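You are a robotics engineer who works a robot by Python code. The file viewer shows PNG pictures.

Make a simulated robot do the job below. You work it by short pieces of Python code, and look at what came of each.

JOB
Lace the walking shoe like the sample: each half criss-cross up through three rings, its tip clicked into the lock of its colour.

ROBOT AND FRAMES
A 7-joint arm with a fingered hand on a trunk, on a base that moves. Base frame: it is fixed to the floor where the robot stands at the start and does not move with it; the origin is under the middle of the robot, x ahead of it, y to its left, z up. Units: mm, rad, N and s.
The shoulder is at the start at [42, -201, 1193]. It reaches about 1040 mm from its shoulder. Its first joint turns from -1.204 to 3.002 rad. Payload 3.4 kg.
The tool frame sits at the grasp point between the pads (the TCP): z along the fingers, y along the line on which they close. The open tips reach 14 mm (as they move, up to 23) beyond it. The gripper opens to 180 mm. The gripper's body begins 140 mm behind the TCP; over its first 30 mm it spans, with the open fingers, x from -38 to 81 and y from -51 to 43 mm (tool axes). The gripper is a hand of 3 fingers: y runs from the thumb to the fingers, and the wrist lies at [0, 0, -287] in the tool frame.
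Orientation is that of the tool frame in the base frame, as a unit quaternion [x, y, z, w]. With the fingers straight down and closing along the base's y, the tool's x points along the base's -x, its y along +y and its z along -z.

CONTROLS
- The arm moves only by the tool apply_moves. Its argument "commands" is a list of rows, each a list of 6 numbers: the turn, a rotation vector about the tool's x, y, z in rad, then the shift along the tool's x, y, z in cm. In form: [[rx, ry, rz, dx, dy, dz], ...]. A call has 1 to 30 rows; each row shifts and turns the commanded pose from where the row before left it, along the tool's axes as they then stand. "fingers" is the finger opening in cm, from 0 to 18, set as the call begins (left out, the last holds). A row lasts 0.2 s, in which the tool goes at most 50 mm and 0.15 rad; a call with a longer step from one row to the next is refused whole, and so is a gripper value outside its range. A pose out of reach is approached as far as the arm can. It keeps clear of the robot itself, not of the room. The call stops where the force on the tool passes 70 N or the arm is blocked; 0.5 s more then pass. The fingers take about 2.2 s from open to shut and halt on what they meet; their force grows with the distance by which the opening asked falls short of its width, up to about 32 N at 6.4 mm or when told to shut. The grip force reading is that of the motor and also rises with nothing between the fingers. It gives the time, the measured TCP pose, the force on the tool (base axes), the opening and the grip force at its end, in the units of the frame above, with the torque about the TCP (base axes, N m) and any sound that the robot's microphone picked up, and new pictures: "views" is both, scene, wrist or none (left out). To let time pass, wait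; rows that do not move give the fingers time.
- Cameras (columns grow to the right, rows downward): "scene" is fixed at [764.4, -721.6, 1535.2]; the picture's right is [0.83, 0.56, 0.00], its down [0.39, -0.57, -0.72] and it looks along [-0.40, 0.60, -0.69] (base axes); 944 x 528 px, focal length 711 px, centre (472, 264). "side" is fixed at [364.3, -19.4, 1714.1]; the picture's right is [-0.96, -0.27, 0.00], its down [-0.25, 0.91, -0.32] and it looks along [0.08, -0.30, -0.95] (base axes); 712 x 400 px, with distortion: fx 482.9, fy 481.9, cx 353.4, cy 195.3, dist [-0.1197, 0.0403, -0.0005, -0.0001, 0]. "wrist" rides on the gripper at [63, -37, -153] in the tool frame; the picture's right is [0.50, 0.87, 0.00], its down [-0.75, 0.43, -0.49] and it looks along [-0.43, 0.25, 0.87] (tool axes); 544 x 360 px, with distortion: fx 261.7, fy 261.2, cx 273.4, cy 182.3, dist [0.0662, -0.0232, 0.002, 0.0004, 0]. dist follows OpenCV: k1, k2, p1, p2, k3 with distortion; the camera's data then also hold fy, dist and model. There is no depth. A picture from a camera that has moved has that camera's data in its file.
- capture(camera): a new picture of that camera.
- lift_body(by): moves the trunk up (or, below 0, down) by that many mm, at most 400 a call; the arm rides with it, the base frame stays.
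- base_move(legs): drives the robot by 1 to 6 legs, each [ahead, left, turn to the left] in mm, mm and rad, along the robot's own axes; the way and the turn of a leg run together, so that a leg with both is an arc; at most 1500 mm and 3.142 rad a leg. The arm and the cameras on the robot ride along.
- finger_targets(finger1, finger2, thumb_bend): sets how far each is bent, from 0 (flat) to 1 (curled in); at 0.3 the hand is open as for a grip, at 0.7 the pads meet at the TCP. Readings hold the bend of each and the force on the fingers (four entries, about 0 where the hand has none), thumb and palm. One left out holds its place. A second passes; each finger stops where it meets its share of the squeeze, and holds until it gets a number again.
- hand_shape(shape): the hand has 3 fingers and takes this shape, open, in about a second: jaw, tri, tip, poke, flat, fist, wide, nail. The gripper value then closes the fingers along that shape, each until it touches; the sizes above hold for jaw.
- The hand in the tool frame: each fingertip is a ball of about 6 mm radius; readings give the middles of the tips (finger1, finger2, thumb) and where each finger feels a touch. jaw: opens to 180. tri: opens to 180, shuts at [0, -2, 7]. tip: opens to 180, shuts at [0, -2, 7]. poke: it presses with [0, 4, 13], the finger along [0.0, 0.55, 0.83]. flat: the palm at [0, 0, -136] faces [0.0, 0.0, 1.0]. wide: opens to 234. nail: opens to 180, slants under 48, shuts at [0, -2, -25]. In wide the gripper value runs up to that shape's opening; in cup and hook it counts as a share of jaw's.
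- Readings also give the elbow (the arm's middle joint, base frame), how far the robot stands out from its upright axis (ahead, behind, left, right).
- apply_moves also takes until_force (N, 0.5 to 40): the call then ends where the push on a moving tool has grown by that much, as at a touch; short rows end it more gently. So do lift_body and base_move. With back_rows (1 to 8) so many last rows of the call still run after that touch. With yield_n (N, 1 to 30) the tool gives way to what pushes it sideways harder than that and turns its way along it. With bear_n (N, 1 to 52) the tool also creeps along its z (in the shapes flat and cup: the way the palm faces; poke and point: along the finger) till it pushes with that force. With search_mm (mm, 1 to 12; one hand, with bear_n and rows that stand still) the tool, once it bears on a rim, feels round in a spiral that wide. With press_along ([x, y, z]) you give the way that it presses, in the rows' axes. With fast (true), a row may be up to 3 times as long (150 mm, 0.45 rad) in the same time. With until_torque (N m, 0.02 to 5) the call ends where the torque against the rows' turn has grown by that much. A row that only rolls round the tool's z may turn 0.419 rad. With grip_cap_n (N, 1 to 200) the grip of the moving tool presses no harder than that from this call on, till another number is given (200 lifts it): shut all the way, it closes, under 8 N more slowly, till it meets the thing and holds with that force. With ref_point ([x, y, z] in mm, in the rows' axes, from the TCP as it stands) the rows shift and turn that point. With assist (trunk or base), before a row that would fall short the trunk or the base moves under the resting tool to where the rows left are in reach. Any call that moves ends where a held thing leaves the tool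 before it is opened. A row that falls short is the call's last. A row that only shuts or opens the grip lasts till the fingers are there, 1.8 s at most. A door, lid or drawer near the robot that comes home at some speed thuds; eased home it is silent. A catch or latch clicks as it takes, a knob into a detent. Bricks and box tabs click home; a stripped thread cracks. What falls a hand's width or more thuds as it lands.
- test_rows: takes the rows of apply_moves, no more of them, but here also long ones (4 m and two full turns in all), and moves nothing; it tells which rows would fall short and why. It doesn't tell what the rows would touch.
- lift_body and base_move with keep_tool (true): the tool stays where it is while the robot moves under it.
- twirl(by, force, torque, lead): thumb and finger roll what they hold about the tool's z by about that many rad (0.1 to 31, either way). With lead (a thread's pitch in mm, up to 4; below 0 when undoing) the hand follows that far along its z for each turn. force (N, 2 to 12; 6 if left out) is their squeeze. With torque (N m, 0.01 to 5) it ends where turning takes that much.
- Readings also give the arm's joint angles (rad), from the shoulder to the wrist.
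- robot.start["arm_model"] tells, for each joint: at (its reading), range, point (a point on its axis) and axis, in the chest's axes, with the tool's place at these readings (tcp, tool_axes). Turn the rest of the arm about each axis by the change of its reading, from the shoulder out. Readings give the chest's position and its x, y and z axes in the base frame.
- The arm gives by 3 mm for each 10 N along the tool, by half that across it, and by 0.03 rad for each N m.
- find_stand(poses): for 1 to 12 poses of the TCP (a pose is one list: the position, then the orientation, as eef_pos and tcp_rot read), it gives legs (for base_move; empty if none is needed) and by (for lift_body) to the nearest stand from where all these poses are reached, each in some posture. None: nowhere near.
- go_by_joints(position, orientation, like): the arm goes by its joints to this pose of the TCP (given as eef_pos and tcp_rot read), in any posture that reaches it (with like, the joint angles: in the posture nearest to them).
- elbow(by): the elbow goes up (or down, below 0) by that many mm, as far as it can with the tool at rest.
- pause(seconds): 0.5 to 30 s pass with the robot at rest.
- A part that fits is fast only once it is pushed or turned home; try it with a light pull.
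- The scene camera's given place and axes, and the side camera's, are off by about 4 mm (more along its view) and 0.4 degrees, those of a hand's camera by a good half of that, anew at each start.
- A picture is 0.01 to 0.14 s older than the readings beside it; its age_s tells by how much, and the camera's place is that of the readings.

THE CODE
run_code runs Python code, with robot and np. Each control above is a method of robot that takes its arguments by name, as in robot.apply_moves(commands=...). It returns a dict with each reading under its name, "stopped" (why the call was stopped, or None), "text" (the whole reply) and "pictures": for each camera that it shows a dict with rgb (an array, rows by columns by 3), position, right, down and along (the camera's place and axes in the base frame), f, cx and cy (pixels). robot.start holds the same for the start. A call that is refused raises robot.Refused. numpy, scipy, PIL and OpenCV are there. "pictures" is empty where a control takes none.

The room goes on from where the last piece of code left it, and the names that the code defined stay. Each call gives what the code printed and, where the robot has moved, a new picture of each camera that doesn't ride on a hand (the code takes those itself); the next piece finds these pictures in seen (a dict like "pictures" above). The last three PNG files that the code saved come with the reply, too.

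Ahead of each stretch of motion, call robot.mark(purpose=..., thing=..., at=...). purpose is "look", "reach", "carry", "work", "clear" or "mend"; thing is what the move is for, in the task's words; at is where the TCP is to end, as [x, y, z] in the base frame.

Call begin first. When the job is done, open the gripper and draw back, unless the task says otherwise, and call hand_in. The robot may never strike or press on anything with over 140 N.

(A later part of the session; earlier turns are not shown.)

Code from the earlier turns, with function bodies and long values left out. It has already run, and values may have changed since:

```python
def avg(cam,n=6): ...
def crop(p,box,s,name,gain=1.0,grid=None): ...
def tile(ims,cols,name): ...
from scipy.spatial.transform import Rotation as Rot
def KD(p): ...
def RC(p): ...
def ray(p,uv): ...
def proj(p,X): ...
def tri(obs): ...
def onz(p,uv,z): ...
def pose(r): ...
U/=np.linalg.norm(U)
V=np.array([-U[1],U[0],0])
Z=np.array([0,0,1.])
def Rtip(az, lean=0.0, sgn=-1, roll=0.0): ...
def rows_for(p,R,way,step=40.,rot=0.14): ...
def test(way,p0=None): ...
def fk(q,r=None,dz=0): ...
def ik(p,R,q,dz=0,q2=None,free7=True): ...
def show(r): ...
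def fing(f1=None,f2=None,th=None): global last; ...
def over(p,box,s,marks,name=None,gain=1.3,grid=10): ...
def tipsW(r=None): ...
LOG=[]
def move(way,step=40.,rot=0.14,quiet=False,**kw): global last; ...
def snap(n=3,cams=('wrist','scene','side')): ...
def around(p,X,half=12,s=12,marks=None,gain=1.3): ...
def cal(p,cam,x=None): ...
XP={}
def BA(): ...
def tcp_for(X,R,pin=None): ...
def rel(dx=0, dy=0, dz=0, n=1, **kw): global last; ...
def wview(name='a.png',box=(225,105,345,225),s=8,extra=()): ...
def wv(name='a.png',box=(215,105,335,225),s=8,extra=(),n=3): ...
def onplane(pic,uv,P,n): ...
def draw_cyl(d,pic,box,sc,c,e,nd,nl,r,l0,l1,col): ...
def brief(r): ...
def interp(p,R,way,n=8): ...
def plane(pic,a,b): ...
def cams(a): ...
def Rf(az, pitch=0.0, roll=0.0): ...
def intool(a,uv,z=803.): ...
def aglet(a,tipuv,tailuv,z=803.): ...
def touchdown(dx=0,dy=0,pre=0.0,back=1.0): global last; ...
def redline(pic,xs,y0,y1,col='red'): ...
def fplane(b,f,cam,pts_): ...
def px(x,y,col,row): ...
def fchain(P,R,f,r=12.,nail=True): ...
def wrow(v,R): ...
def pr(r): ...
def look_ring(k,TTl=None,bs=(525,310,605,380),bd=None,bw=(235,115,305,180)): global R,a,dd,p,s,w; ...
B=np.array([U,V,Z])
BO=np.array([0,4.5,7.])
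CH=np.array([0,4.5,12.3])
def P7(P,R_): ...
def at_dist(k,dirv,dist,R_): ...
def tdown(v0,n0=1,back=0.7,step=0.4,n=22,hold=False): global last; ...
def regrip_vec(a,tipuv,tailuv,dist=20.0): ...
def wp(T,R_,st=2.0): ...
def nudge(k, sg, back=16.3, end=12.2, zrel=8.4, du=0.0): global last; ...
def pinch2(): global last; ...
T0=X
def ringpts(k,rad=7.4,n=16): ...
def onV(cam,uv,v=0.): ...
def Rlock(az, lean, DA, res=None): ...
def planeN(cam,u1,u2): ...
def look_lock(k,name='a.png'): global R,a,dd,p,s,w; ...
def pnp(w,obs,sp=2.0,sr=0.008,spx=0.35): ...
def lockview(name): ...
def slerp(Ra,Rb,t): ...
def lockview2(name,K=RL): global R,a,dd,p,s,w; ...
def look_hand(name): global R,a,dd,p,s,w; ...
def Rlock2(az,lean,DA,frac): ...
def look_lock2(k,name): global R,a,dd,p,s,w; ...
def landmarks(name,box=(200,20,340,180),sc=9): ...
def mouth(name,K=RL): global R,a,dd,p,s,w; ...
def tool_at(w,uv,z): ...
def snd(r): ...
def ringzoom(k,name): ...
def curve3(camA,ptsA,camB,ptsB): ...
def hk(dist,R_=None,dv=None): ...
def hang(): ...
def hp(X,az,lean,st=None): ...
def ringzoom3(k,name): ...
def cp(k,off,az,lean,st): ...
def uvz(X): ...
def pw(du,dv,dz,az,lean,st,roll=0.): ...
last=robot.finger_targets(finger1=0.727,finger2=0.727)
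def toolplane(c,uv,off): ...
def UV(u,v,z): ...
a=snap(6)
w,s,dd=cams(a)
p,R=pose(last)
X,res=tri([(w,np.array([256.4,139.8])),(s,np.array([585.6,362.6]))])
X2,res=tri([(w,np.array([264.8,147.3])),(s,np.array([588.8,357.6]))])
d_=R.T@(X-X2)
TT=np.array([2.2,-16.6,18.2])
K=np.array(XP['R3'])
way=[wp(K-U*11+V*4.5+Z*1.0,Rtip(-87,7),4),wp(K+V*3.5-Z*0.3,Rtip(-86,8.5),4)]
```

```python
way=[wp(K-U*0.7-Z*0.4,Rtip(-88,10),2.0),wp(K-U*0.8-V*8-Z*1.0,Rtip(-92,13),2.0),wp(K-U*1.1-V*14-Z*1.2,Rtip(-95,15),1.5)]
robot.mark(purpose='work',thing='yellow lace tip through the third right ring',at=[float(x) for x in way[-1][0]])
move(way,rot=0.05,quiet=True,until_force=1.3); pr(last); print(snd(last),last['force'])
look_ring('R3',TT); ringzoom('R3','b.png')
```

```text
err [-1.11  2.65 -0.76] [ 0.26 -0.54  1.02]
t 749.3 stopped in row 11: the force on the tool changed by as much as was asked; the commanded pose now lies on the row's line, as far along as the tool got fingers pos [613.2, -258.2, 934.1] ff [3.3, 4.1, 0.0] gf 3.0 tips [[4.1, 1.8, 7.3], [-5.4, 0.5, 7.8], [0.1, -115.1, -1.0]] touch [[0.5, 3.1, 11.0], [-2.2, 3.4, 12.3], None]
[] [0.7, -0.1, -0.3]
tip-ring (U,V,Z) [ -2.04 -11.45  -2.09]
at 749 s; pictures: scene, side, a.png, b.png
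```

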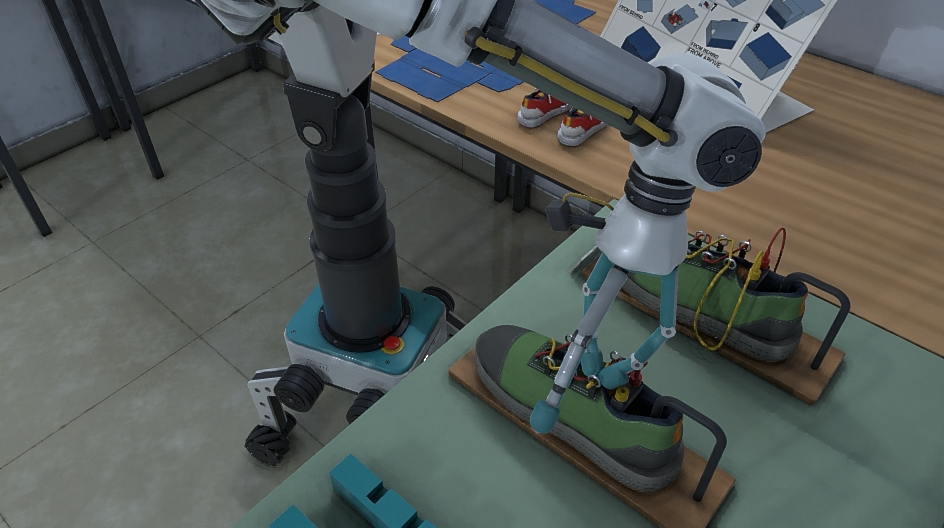

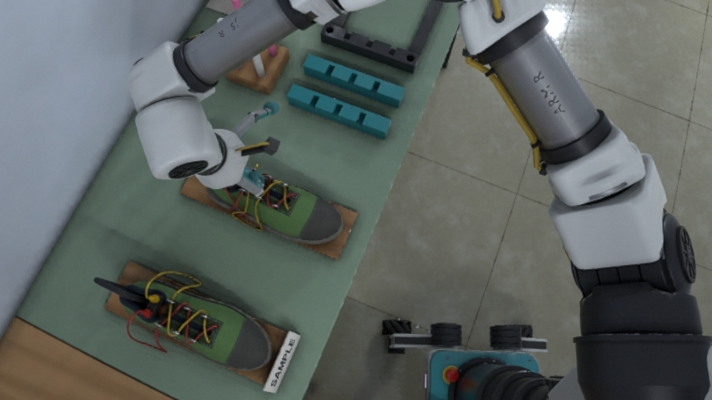

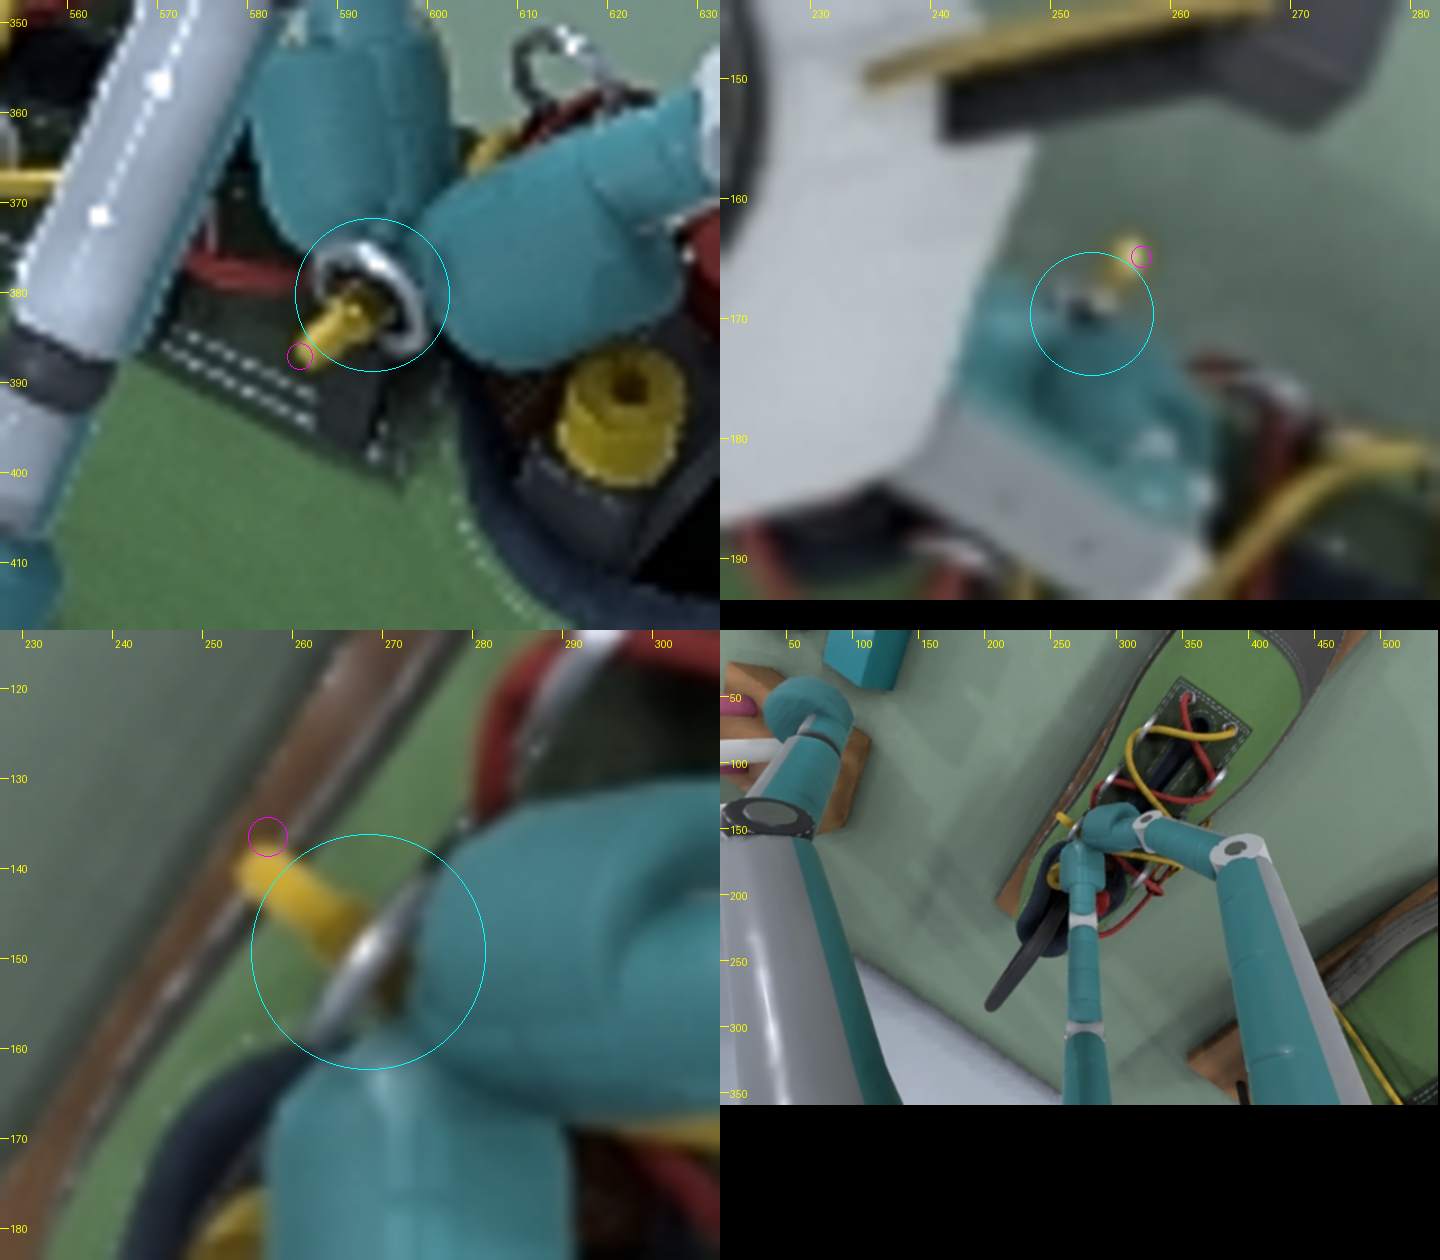

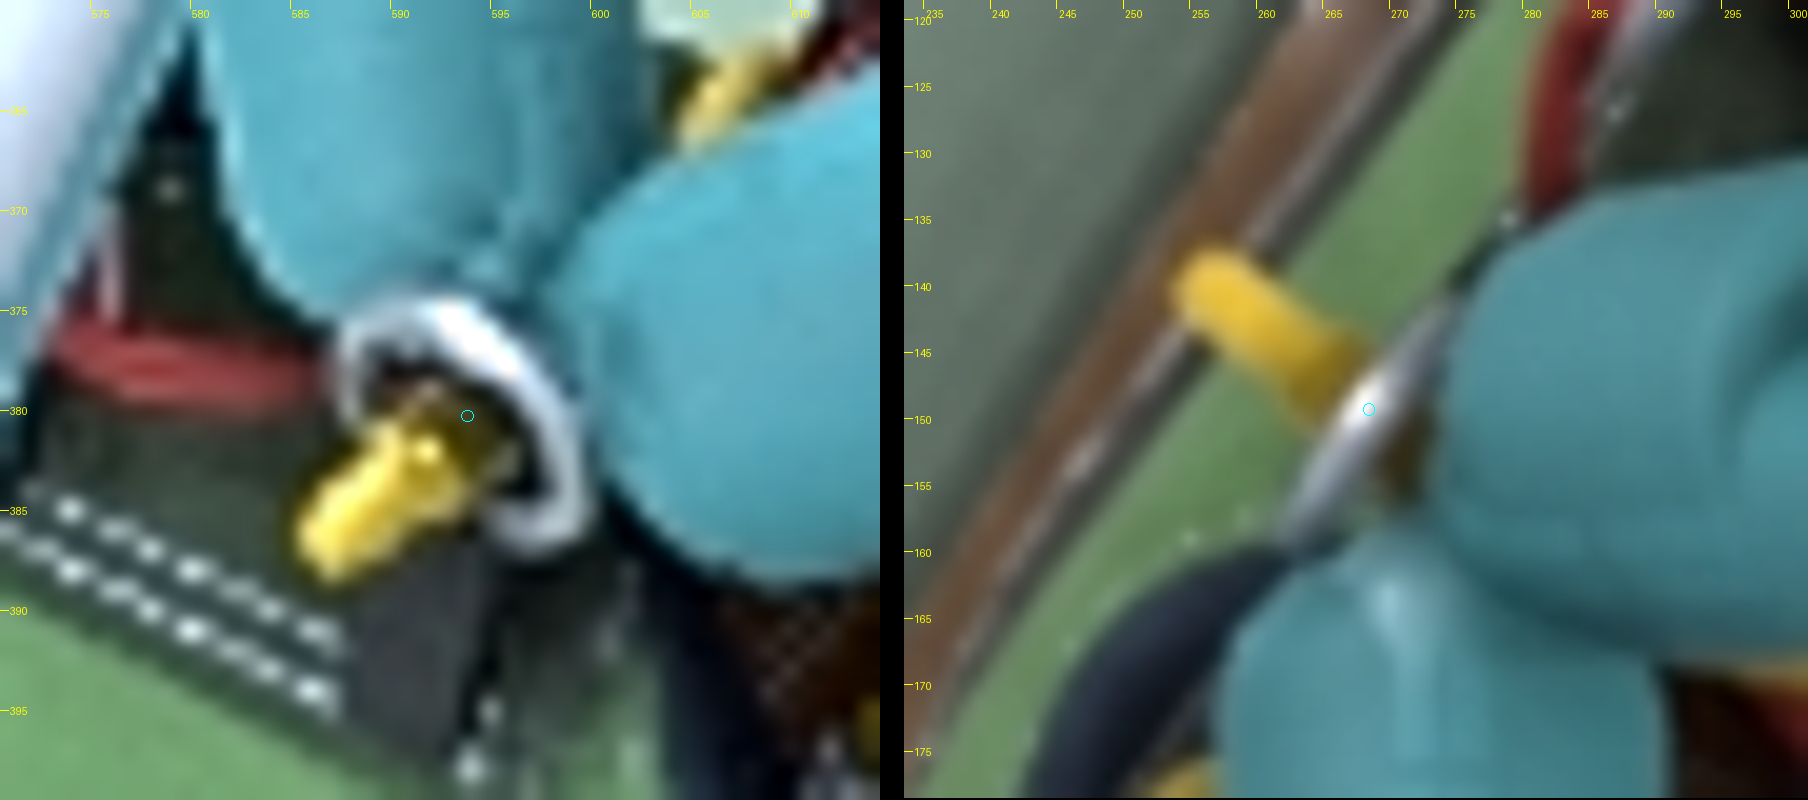

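```python
print(last['text'])
X,res=tri([(w,np.array([256.6,140.6])),(s,np.array([587.2,386.3]))]); print(R.T@(X-p),res, B@(X-K))
```

```text
clock: 749.3
eef_pos: [613.2, -258.2, 934.1]
tcp_rot: [0.035, 0.991, -0.128, 0.0]
force: [0.7, -0.1, -0.3]
ft_torque: [0.01, -0.02, -0.02]
grip_width: 103.0
gripper_force: 3.0
shape: fingers
bend: [0.71, 0.7, 0.16]
finger forces: [3.3, 4.1, 0.0, 0.0, 0.1, 0.0]
fingertips: [[4.1, 1.8, 7.3], [-5.4, 0.5, 7.8], [0.1, -115.1, -1.0]]
touch: [[0.5, 3.1, 11.0], [-2.2, 3.4, 12.3], -]
joint angles: [-0.747, 2.4, 0.419, 1.555, -1.18, 1.239, 2.29]
elbow: [363.7, -382.1, 1378.3]
joints allow a turn about the tool's z of: [0.698, -5.236]
trunk travel left (down, up): [-306.0, 236.0]
robot x, y, heading: [-1.7, 2.5, 0.218]
stands out: [644.0, 290.0, 270.0, 540.0]
chest position: [25.1, 1.3, 1200.4]
chest axes: [[0.9733, 0.2186, -0.0697], [-0.2188, 0.9758, 0.0047], [0.069, 0.0106, 0.9976]]
stopped in row 11: the force on the tool changed by as much as was asked; the commanded pose now lies on the row's line, as far along as the tool got
[  0.59 -16.22  16.17] [array([-0.09, -0.89]), array([ 0.58, -0.07])] [ -0.51 -10.49  -0.21]
at 749 s; pictures: none, as the robot has not moved
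```

```python
last=robot.capture(camera='wrist'); p,R=pose(last); print(p, B@(p+R@TT-K), last['force'])
T0=p+R@TT
way=[wp(T0-V*3.4+Z*0.2,Rtip(-97,17),0.6)]
move(way,rot=0.012,quiet=True,until_force=1.5); pr(last); print(snd(last),last['force'])
last=robot.capture(camera='wrist')
look_ring('R3',TT); ringzoom('R3','b.png')
```

```text
Traceback (most recent call last):
  File "code348", line 1, in <module>
    last=robot.capture(camera='wrist'); p,R=pose(last); print(p, B@(p+R@TT-K), last['force'])
                                            ~~~~^^^^^^
  File "code5", line 6, in pose
    def pose(r): return np.array(r['eef_pos'],float),Rot.from_quat(r['tcp_rot']).as_matrix()
                                 ~^^^^^^^^^^^
KeyError: 'eef_pos'
at 749 s; pictures: none, as the robot has not moved
```

```python
cap=last; last=a['r']; p,R=pose(last)
print(cap.keys())
pw_=cap['pictures']['wrist']; print(R.T@(np.array(pw_['position'])-p), R.T@np.array(pw_['along']), pw_.get('age_s'))
for o in LOG[-4:]:
    p_,R_=pose(o['r']); print(R_.T@(np.array(o['wrist']['position'])-p_), R_.T@np.array(o['wrist']['along']))
```

```text
dict_keys(['stopped', 'text', 'taken', 'pictures'])
[  61.47  -37.04 -154.72] [-0.42  0.25  0.87] 0.036
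[  64.55  -35.89 -153.02] [-0.43  0.24  0.87]
[  63.45  -35.8  -152.95] [-0.42  0.25  0.87]
[  65.34  -36.45 -151.9 ] [-0.43  0.25  0.87]
[  61.47  -37.04 -154.72] [-0.42  0.25  0.87]
at 749 s; pictures: none, as the robot has not moved
```

```python
T0=p+R@TT
R1=Rot.from_rotvec(Z*np.radians(-3)).as_matrix()@Rot.from_rotvec(np.cross(-Z,-V)*np.radians(3)).as_matrix()@R
print(np.degrees(Rot.from_matrix(R1@Rtip(-97,17).T).as_rotvec()))
way=[wp(T0-V*3.4+Z*0.2,R1,0.6)]
move(way,rot=0.012,quiet=True,until_force=1.5); pr(last); print(snd(last),last['force'])
look_ring('R3',TT); ringzoom('R3','b.png')
```

```text
[-0.74 -0.27  0.04]
  err [ 0.23 -0.18  1.7 ] [0.91 0.06 0.96]
t 751.2 stopped in row 7: the force on the tool changed by as much as was asked; the commanded pose now lies on the row's line, as far along as the tool got fingers pos [614.2, -261.3, 934.9] ff [3.7, 4.4, 0.1] gf 3.6 tips [[4.1, 1.8, 7.3], [-5.4, 0.5, 7.8], [0.1, -115.1, -1.0]] touch [[0.8, 3.0, 11.7], [-3.4, 3.2, 11.5], None]
[] [0.0, 1.7, 1.9]
tip-ring (U,V,Z) [ -1.47 -14.84  -0.51]
at 751 s; pictures: scene, side, a.png, b.png
```

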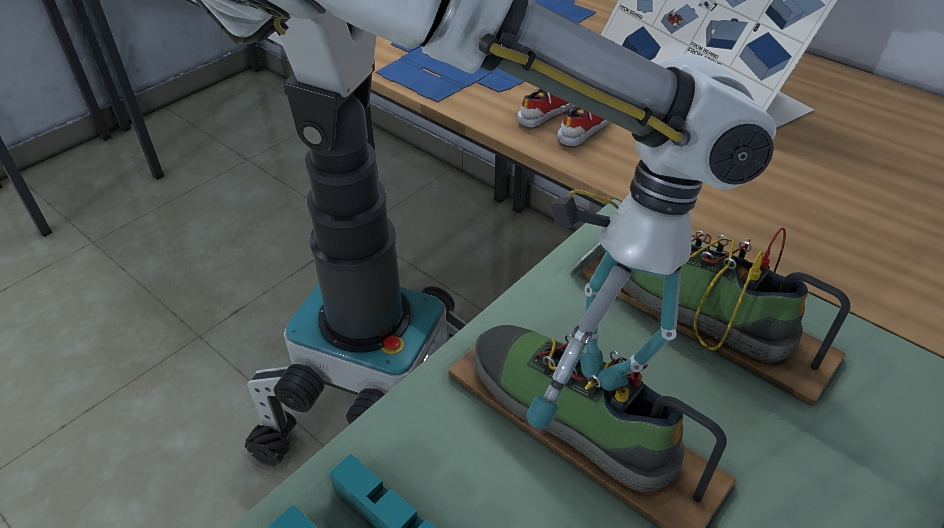

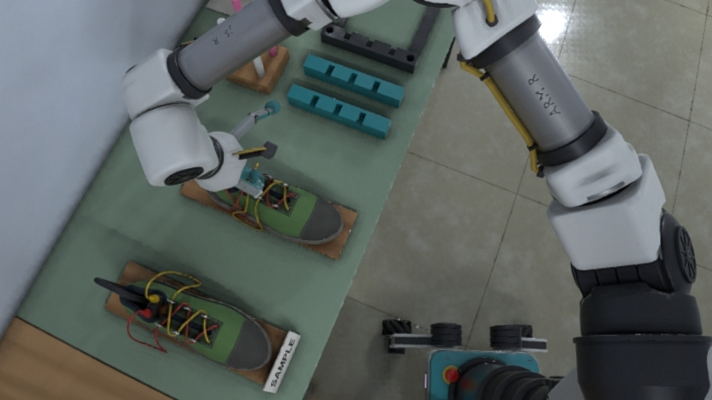

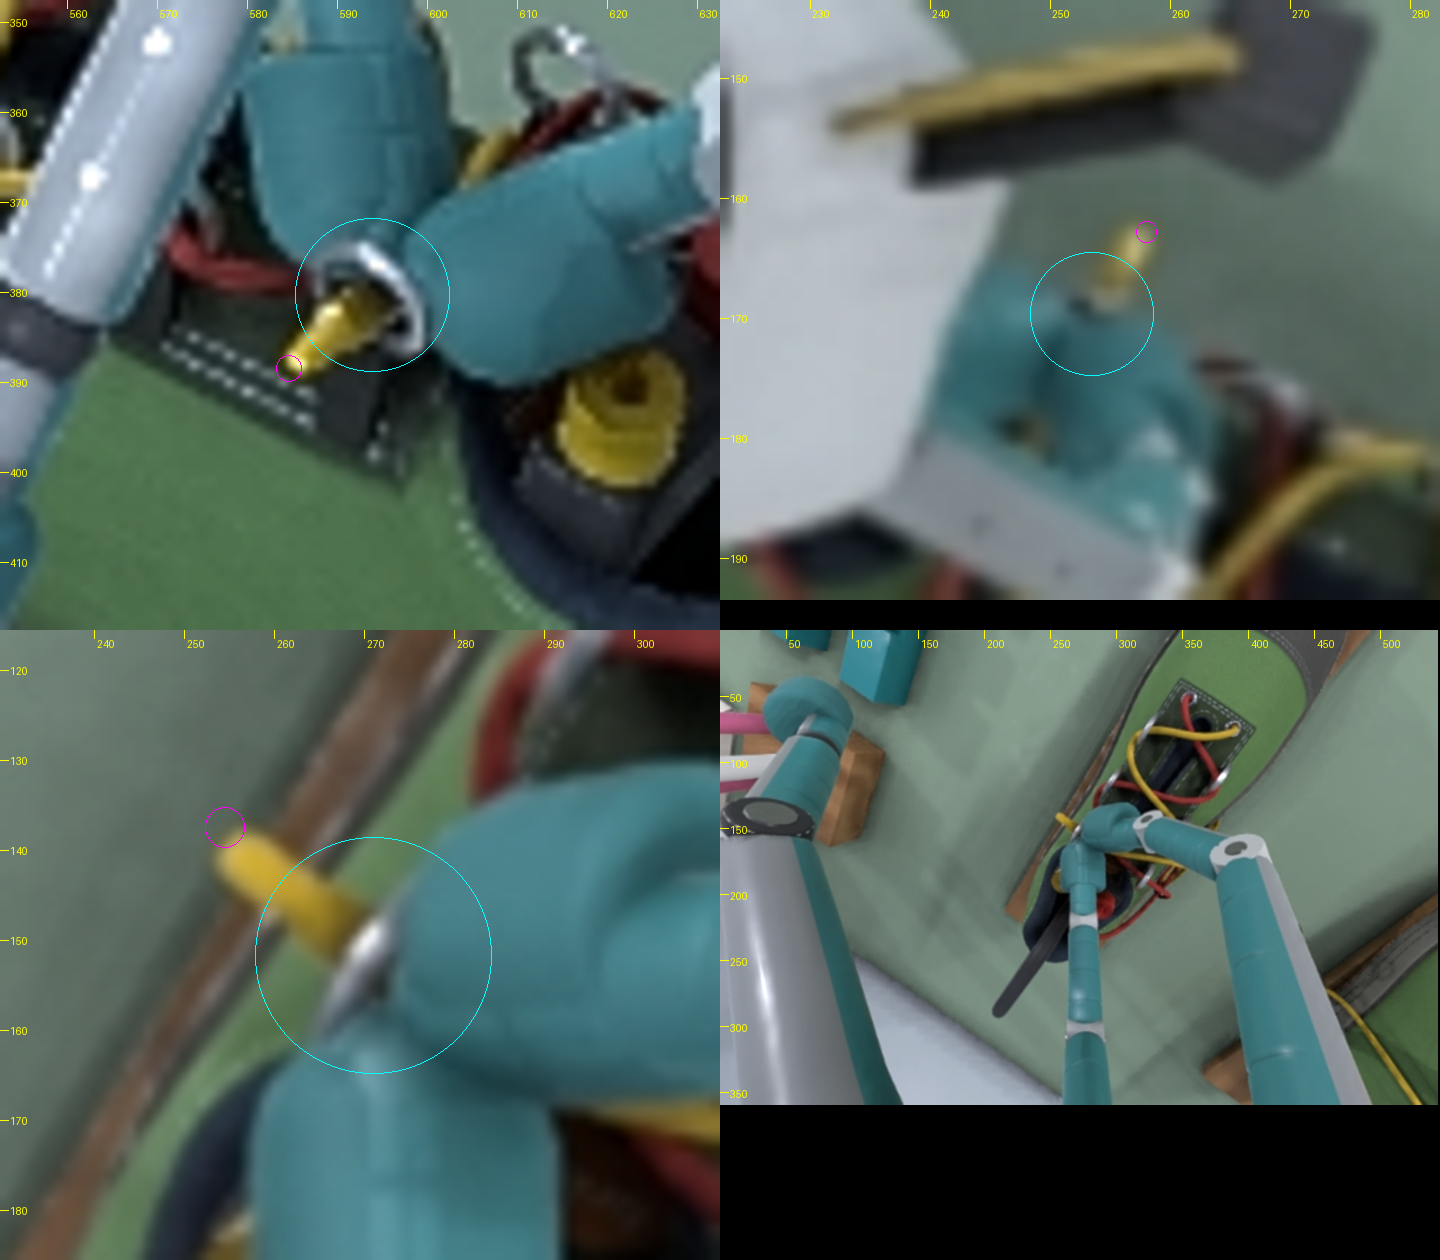

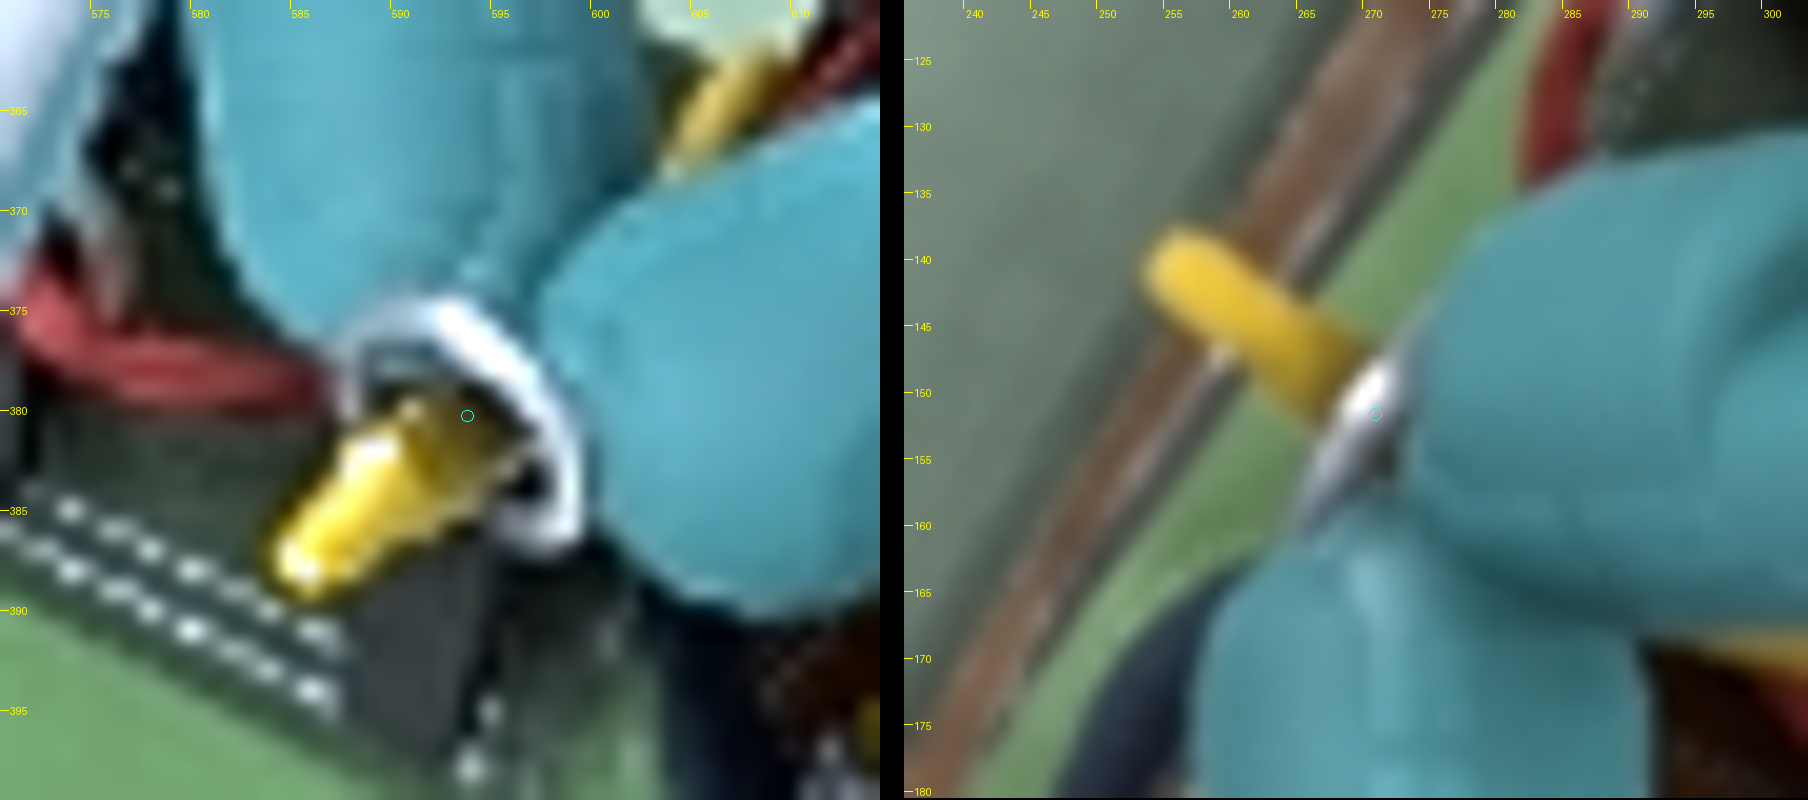

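```python
robot.mark(purpose='clear',thing='yellow lace tip resting in the third right ring',at=[float(x) for x in p+Z*21])
last=robot.finger_targets(finger1=0.686,finger2=0.686); pr(last); print(last['force'],snd(last))
look_ring('R3',TT); ringzoom3('R3','b.png')
```

```text
t 752.1 None fingers pos [614.4, -261.0, 935.0] ff [0.0, 0.1, 0.0] gf 0.1 tips [[9.2, 5.2, 7.0], [-6.1, 3.5, 7.0], [0.1, -115.1, -1.0]] touch None
[-1.0, 1.0, 2.8] []
tip-ring (U,V,Z) [ -1.45 -14.58  -0.28]
at 752 s; pictures: scene, side, a.png, b.png
```

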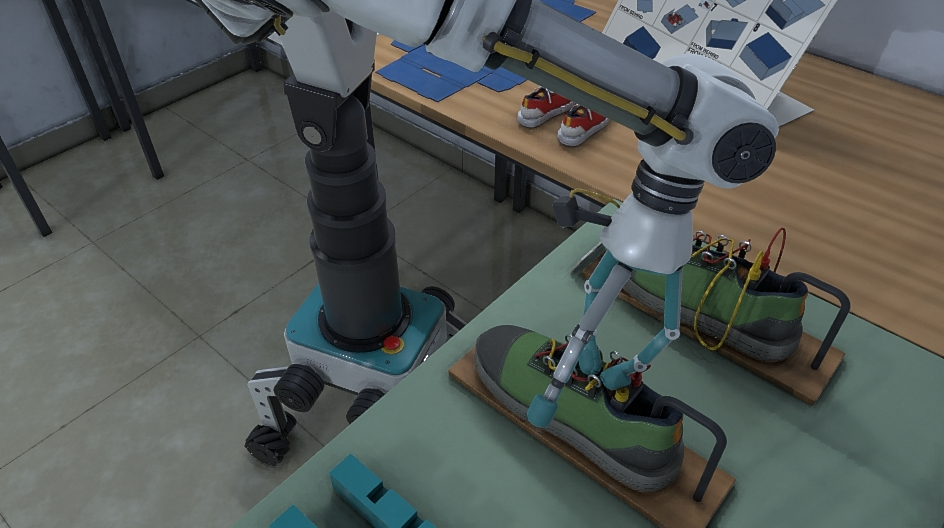

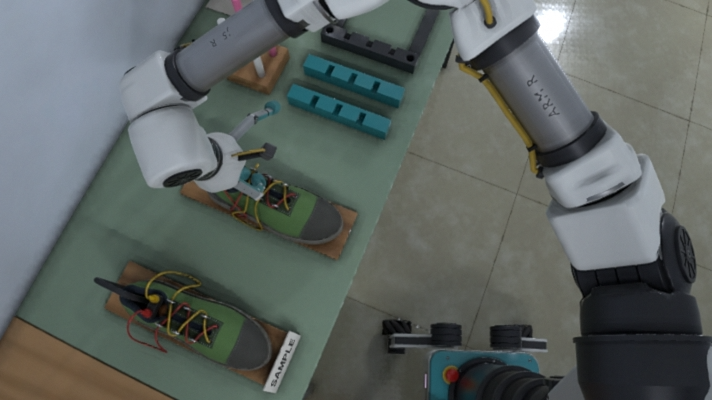

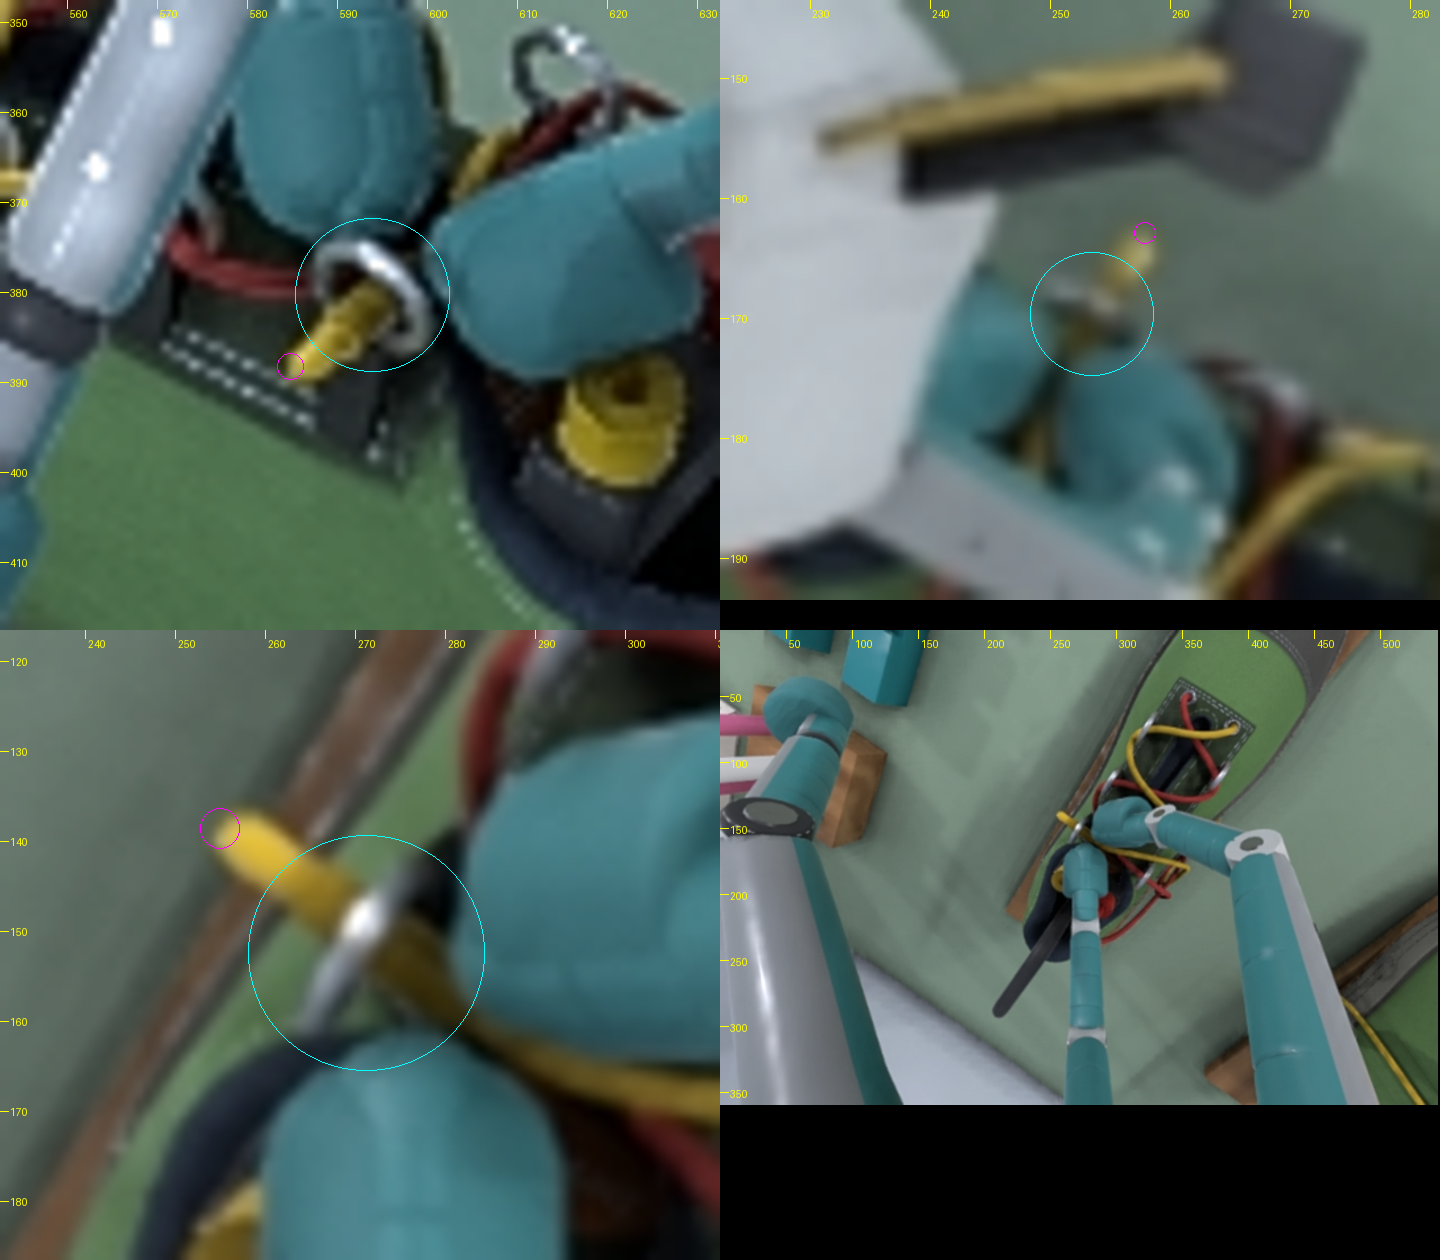

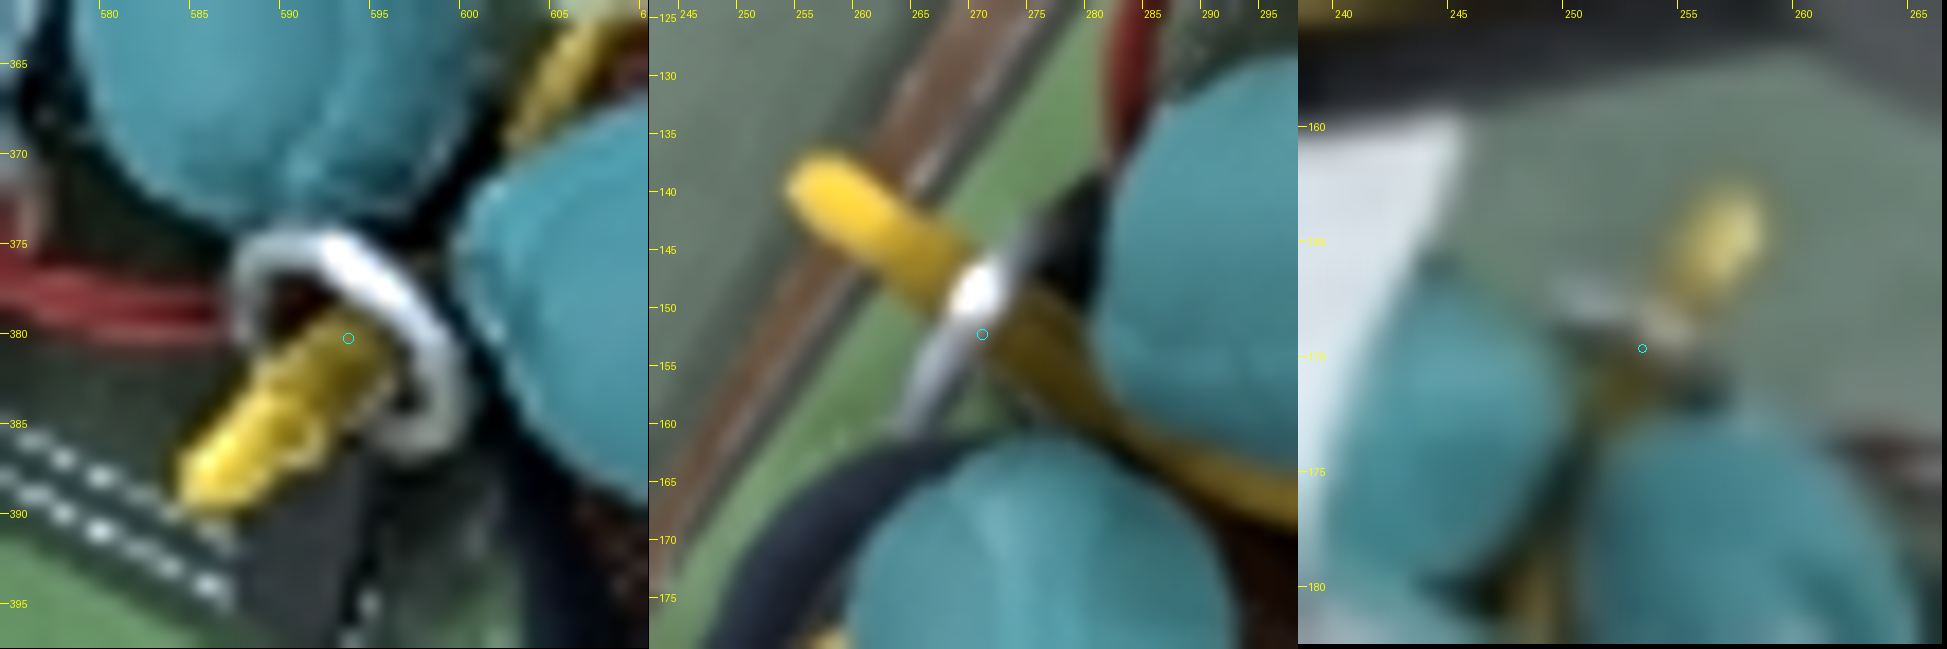

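```python
Rh=Rtip(-100,-18); Ph=K-V*9.5+Z*12-Rh@BO
robot.mark(purpose='reach',thing='yellow lace tip outside the third right ring',at=[float(x) for x in Ph])
Rm=Rtip(-99,0)
way=[(p+Z*8+V*0.8,R,3.0),(p+Z*21+V*0.5,Rtip(-97,12),7.0),(K-V*1.5+Z*26-Rm@BO,Rm,7.0),(K-V*9.5+Z*19-Rh@BO,Rh,7.0),(Ph,Rh,4.0)]
move(way,rot=0.1,quiet=True); pr(last); print(snd(last),last['force'])
look_ring('R3'); ringzoom3('R3','b.png'); print(B@(p+R@CH-K))
```

```text
err [-0.34  0.64 -1.15] [-0.11 -0.15 -0.02]
t 755.7 None fingers pos [610.5, -282.7, 938.9] ff [0.0, 0.1, 0.0] gf 0.1 tips [[9.2, 5.2, 7.0], [-9.5, 4.6, 6.8], [0.1, -115.1, -1.0]] touch None
[] [0.2, 0.2, 0.0]
[-0.3  -7.29  5.8 ]
at 756 s; pictures: scene, side, a.png, b.png
```

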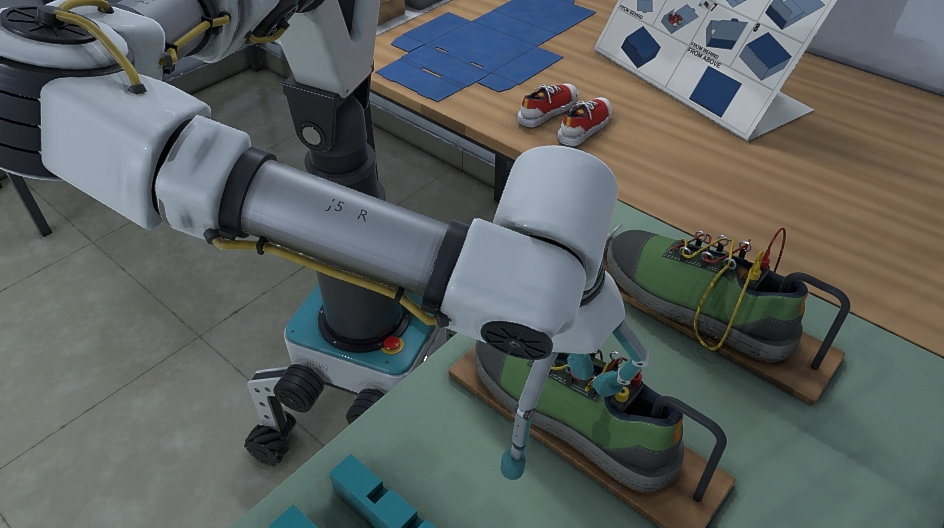

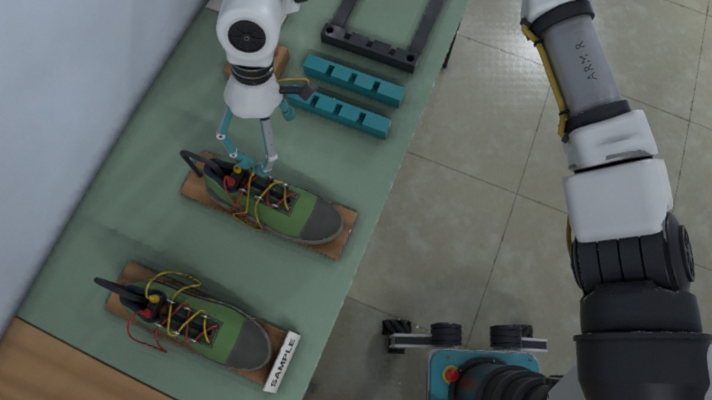

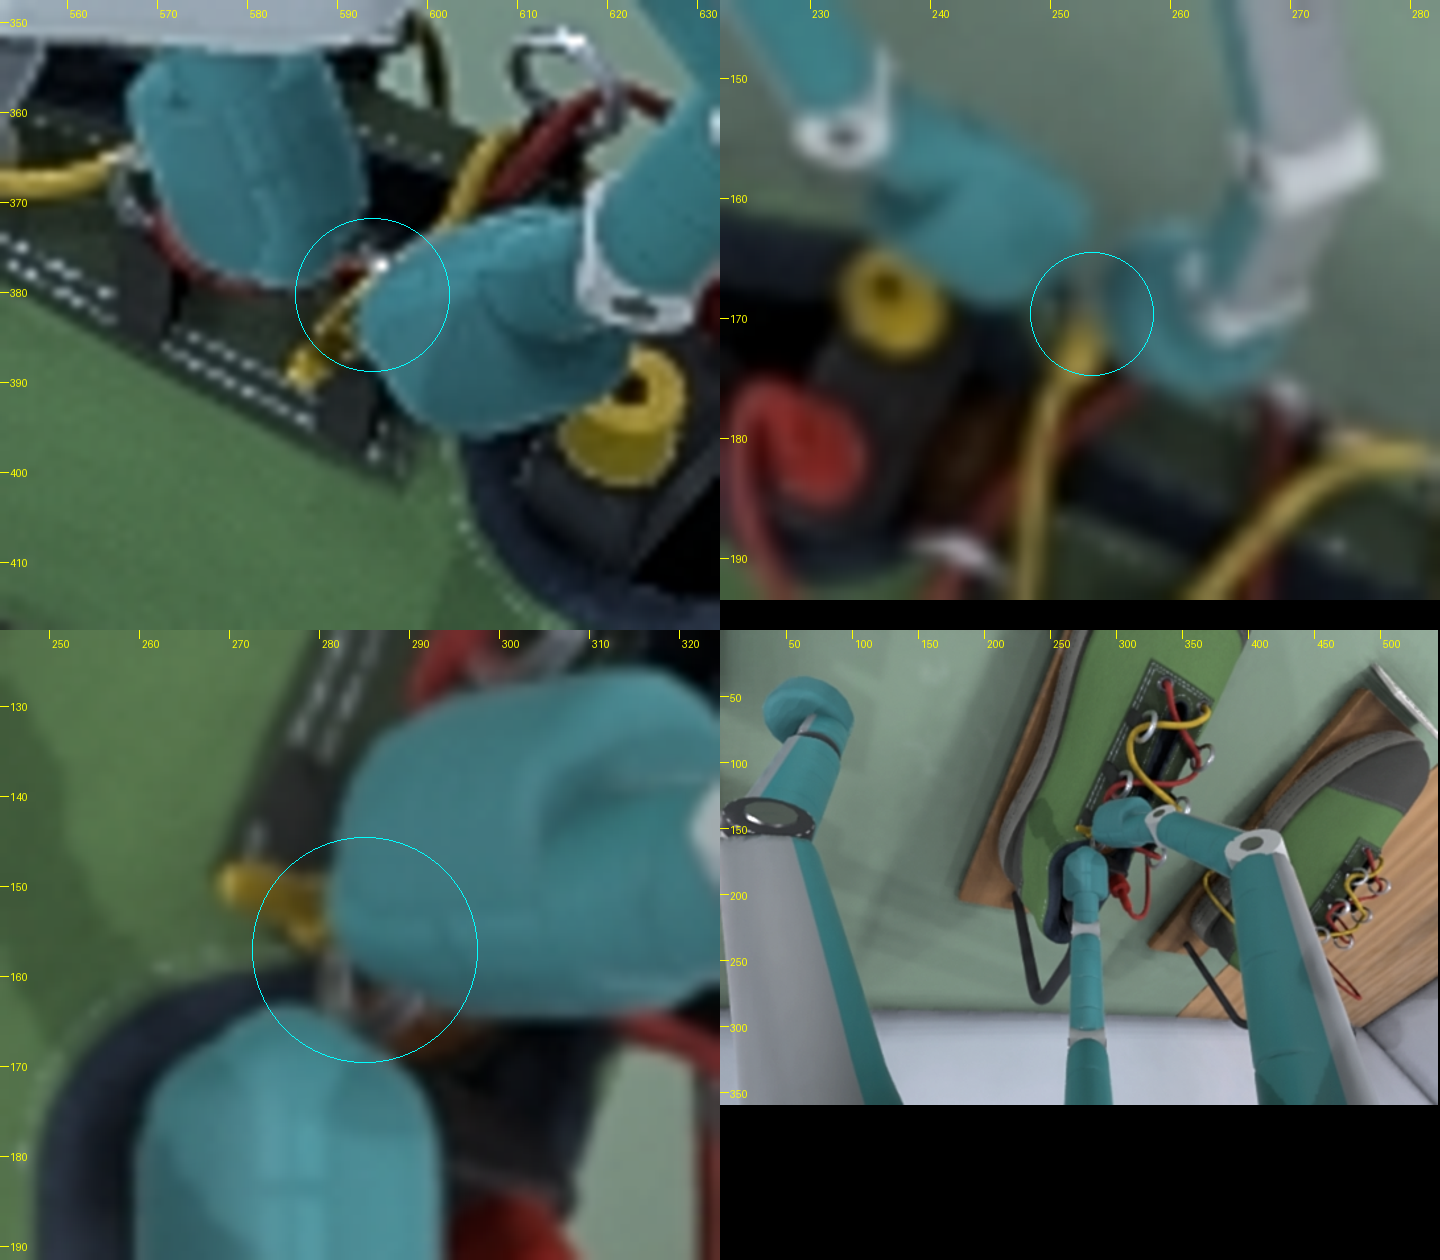

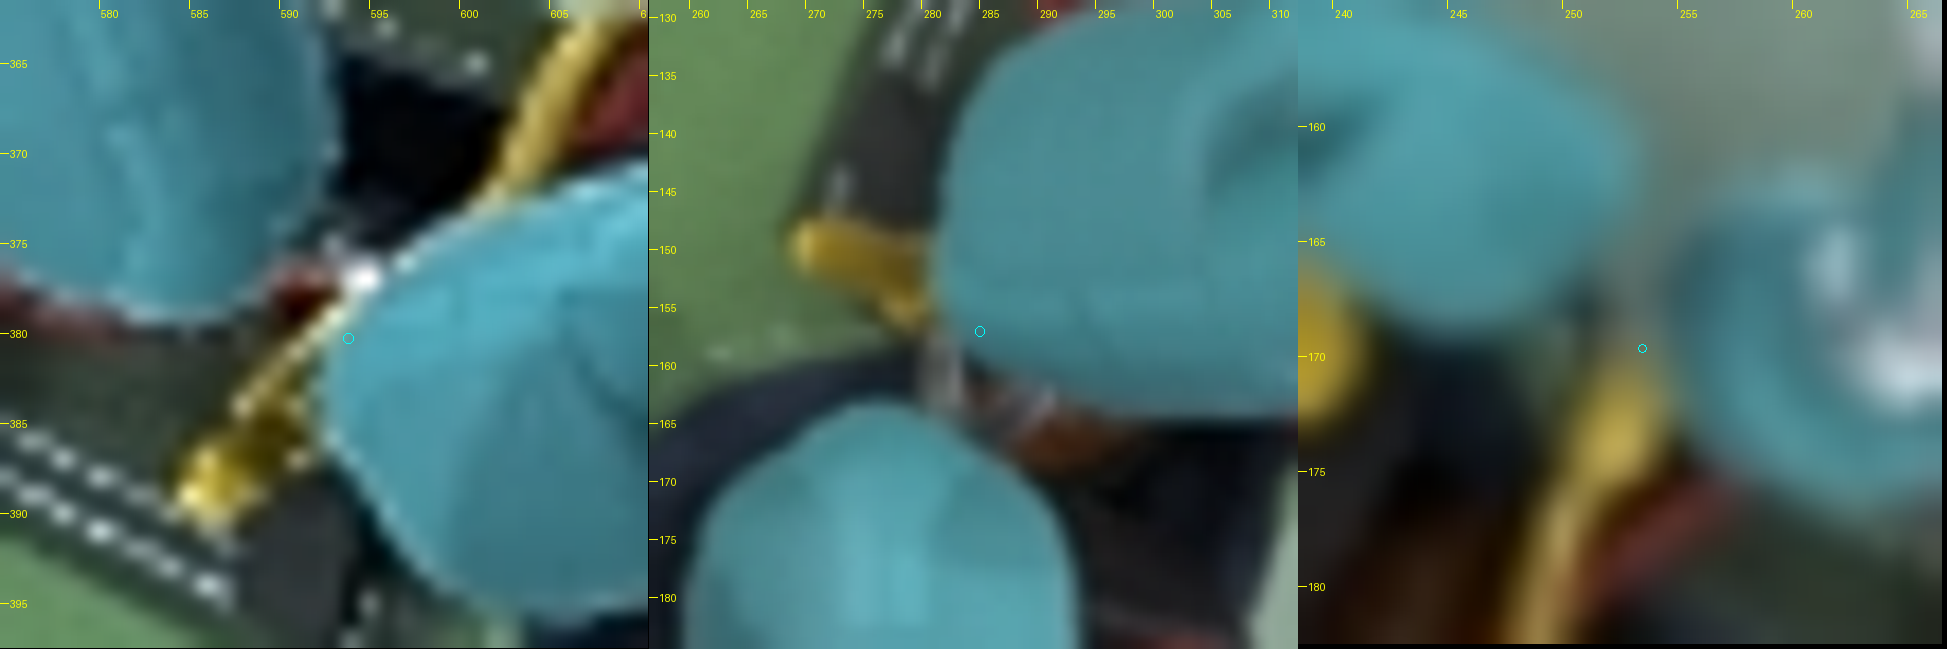

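```python
X,res=tri([(w,np.array([270.8,149.7])),(s,np.array([586.3,388.3]))]); print('ball',B@(X-K),res,'tool',R.T@(X-p))
X2,res=tri([(w,np.array([279,152.8])),(s,np.array([589.7,384.8]))]); print('shoulder',B@(X2-K),res,'tool',R.T@(X2-p))
w0,s0,d0=cams(LOG[-2]); X3,res=tri([(w0,np.array([257.6,139.8])),(s0,np.array([586.5,387.7])),(d0,np.array([257.5,164.5]))]); print('ball prev',B@(X3-K),res)
X4,res=tri([(s0,np.array([586.5,387.7])),(d0,np.array([257.5,164.5]))]); print('ball prev fixed cams',B@(X4-K),res)
X5,res=tri([(s0,np.array([593.8,380.5])),(d0,np.array([253.0,168.6]))]); print('ring fixed cams',B@(X5-K),res)
print('wrist cam in tool',R.T@(np.array(a['wrist']['position'])-p)); landmarks('b.png',(230,40,400,220),6)
```

```text
ball [ -0.94 -11.89  -2.58] [array([-0.19, -0.15]), array([ 0.11, -0.12])] tool [ 0.42 -2.48 18.85]
shoulder [-0.83 -5.37 -2.47] [array([-0.64, -0.49]), array([ 0.35, -0.42])] tool [ 0.65  3.76 20.75]
ball prev [ -1.25 -12.27  -1.72] [array([0.62, 0.49]), array([-0.45,  0.06]), array([-0.11, -0.2 ])]
ball prev fixed cams [ -1.25 -11.92  -1.98] [array([-0.29, -0.01]), array([-0.17,  0.03])]
ring fixed cams [ 0.86 -1.17  1.57] [array([0.31, 0.  ]), array([ 0.18, -0.03])]
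wrist cam in tool [  62.89  -35.09 -152.89]
R1 [319.06  72.5 ]
R2 [301.65 117.18]
R3 [285.05 157.06]
L1 [362.75  95.96]
L2 [345.7  135.84]
L3 [328.6  170.76]
Rlock [302.28 197.43]
Ylock [276.   190.95]
at 756 s; pictures: b.png
```

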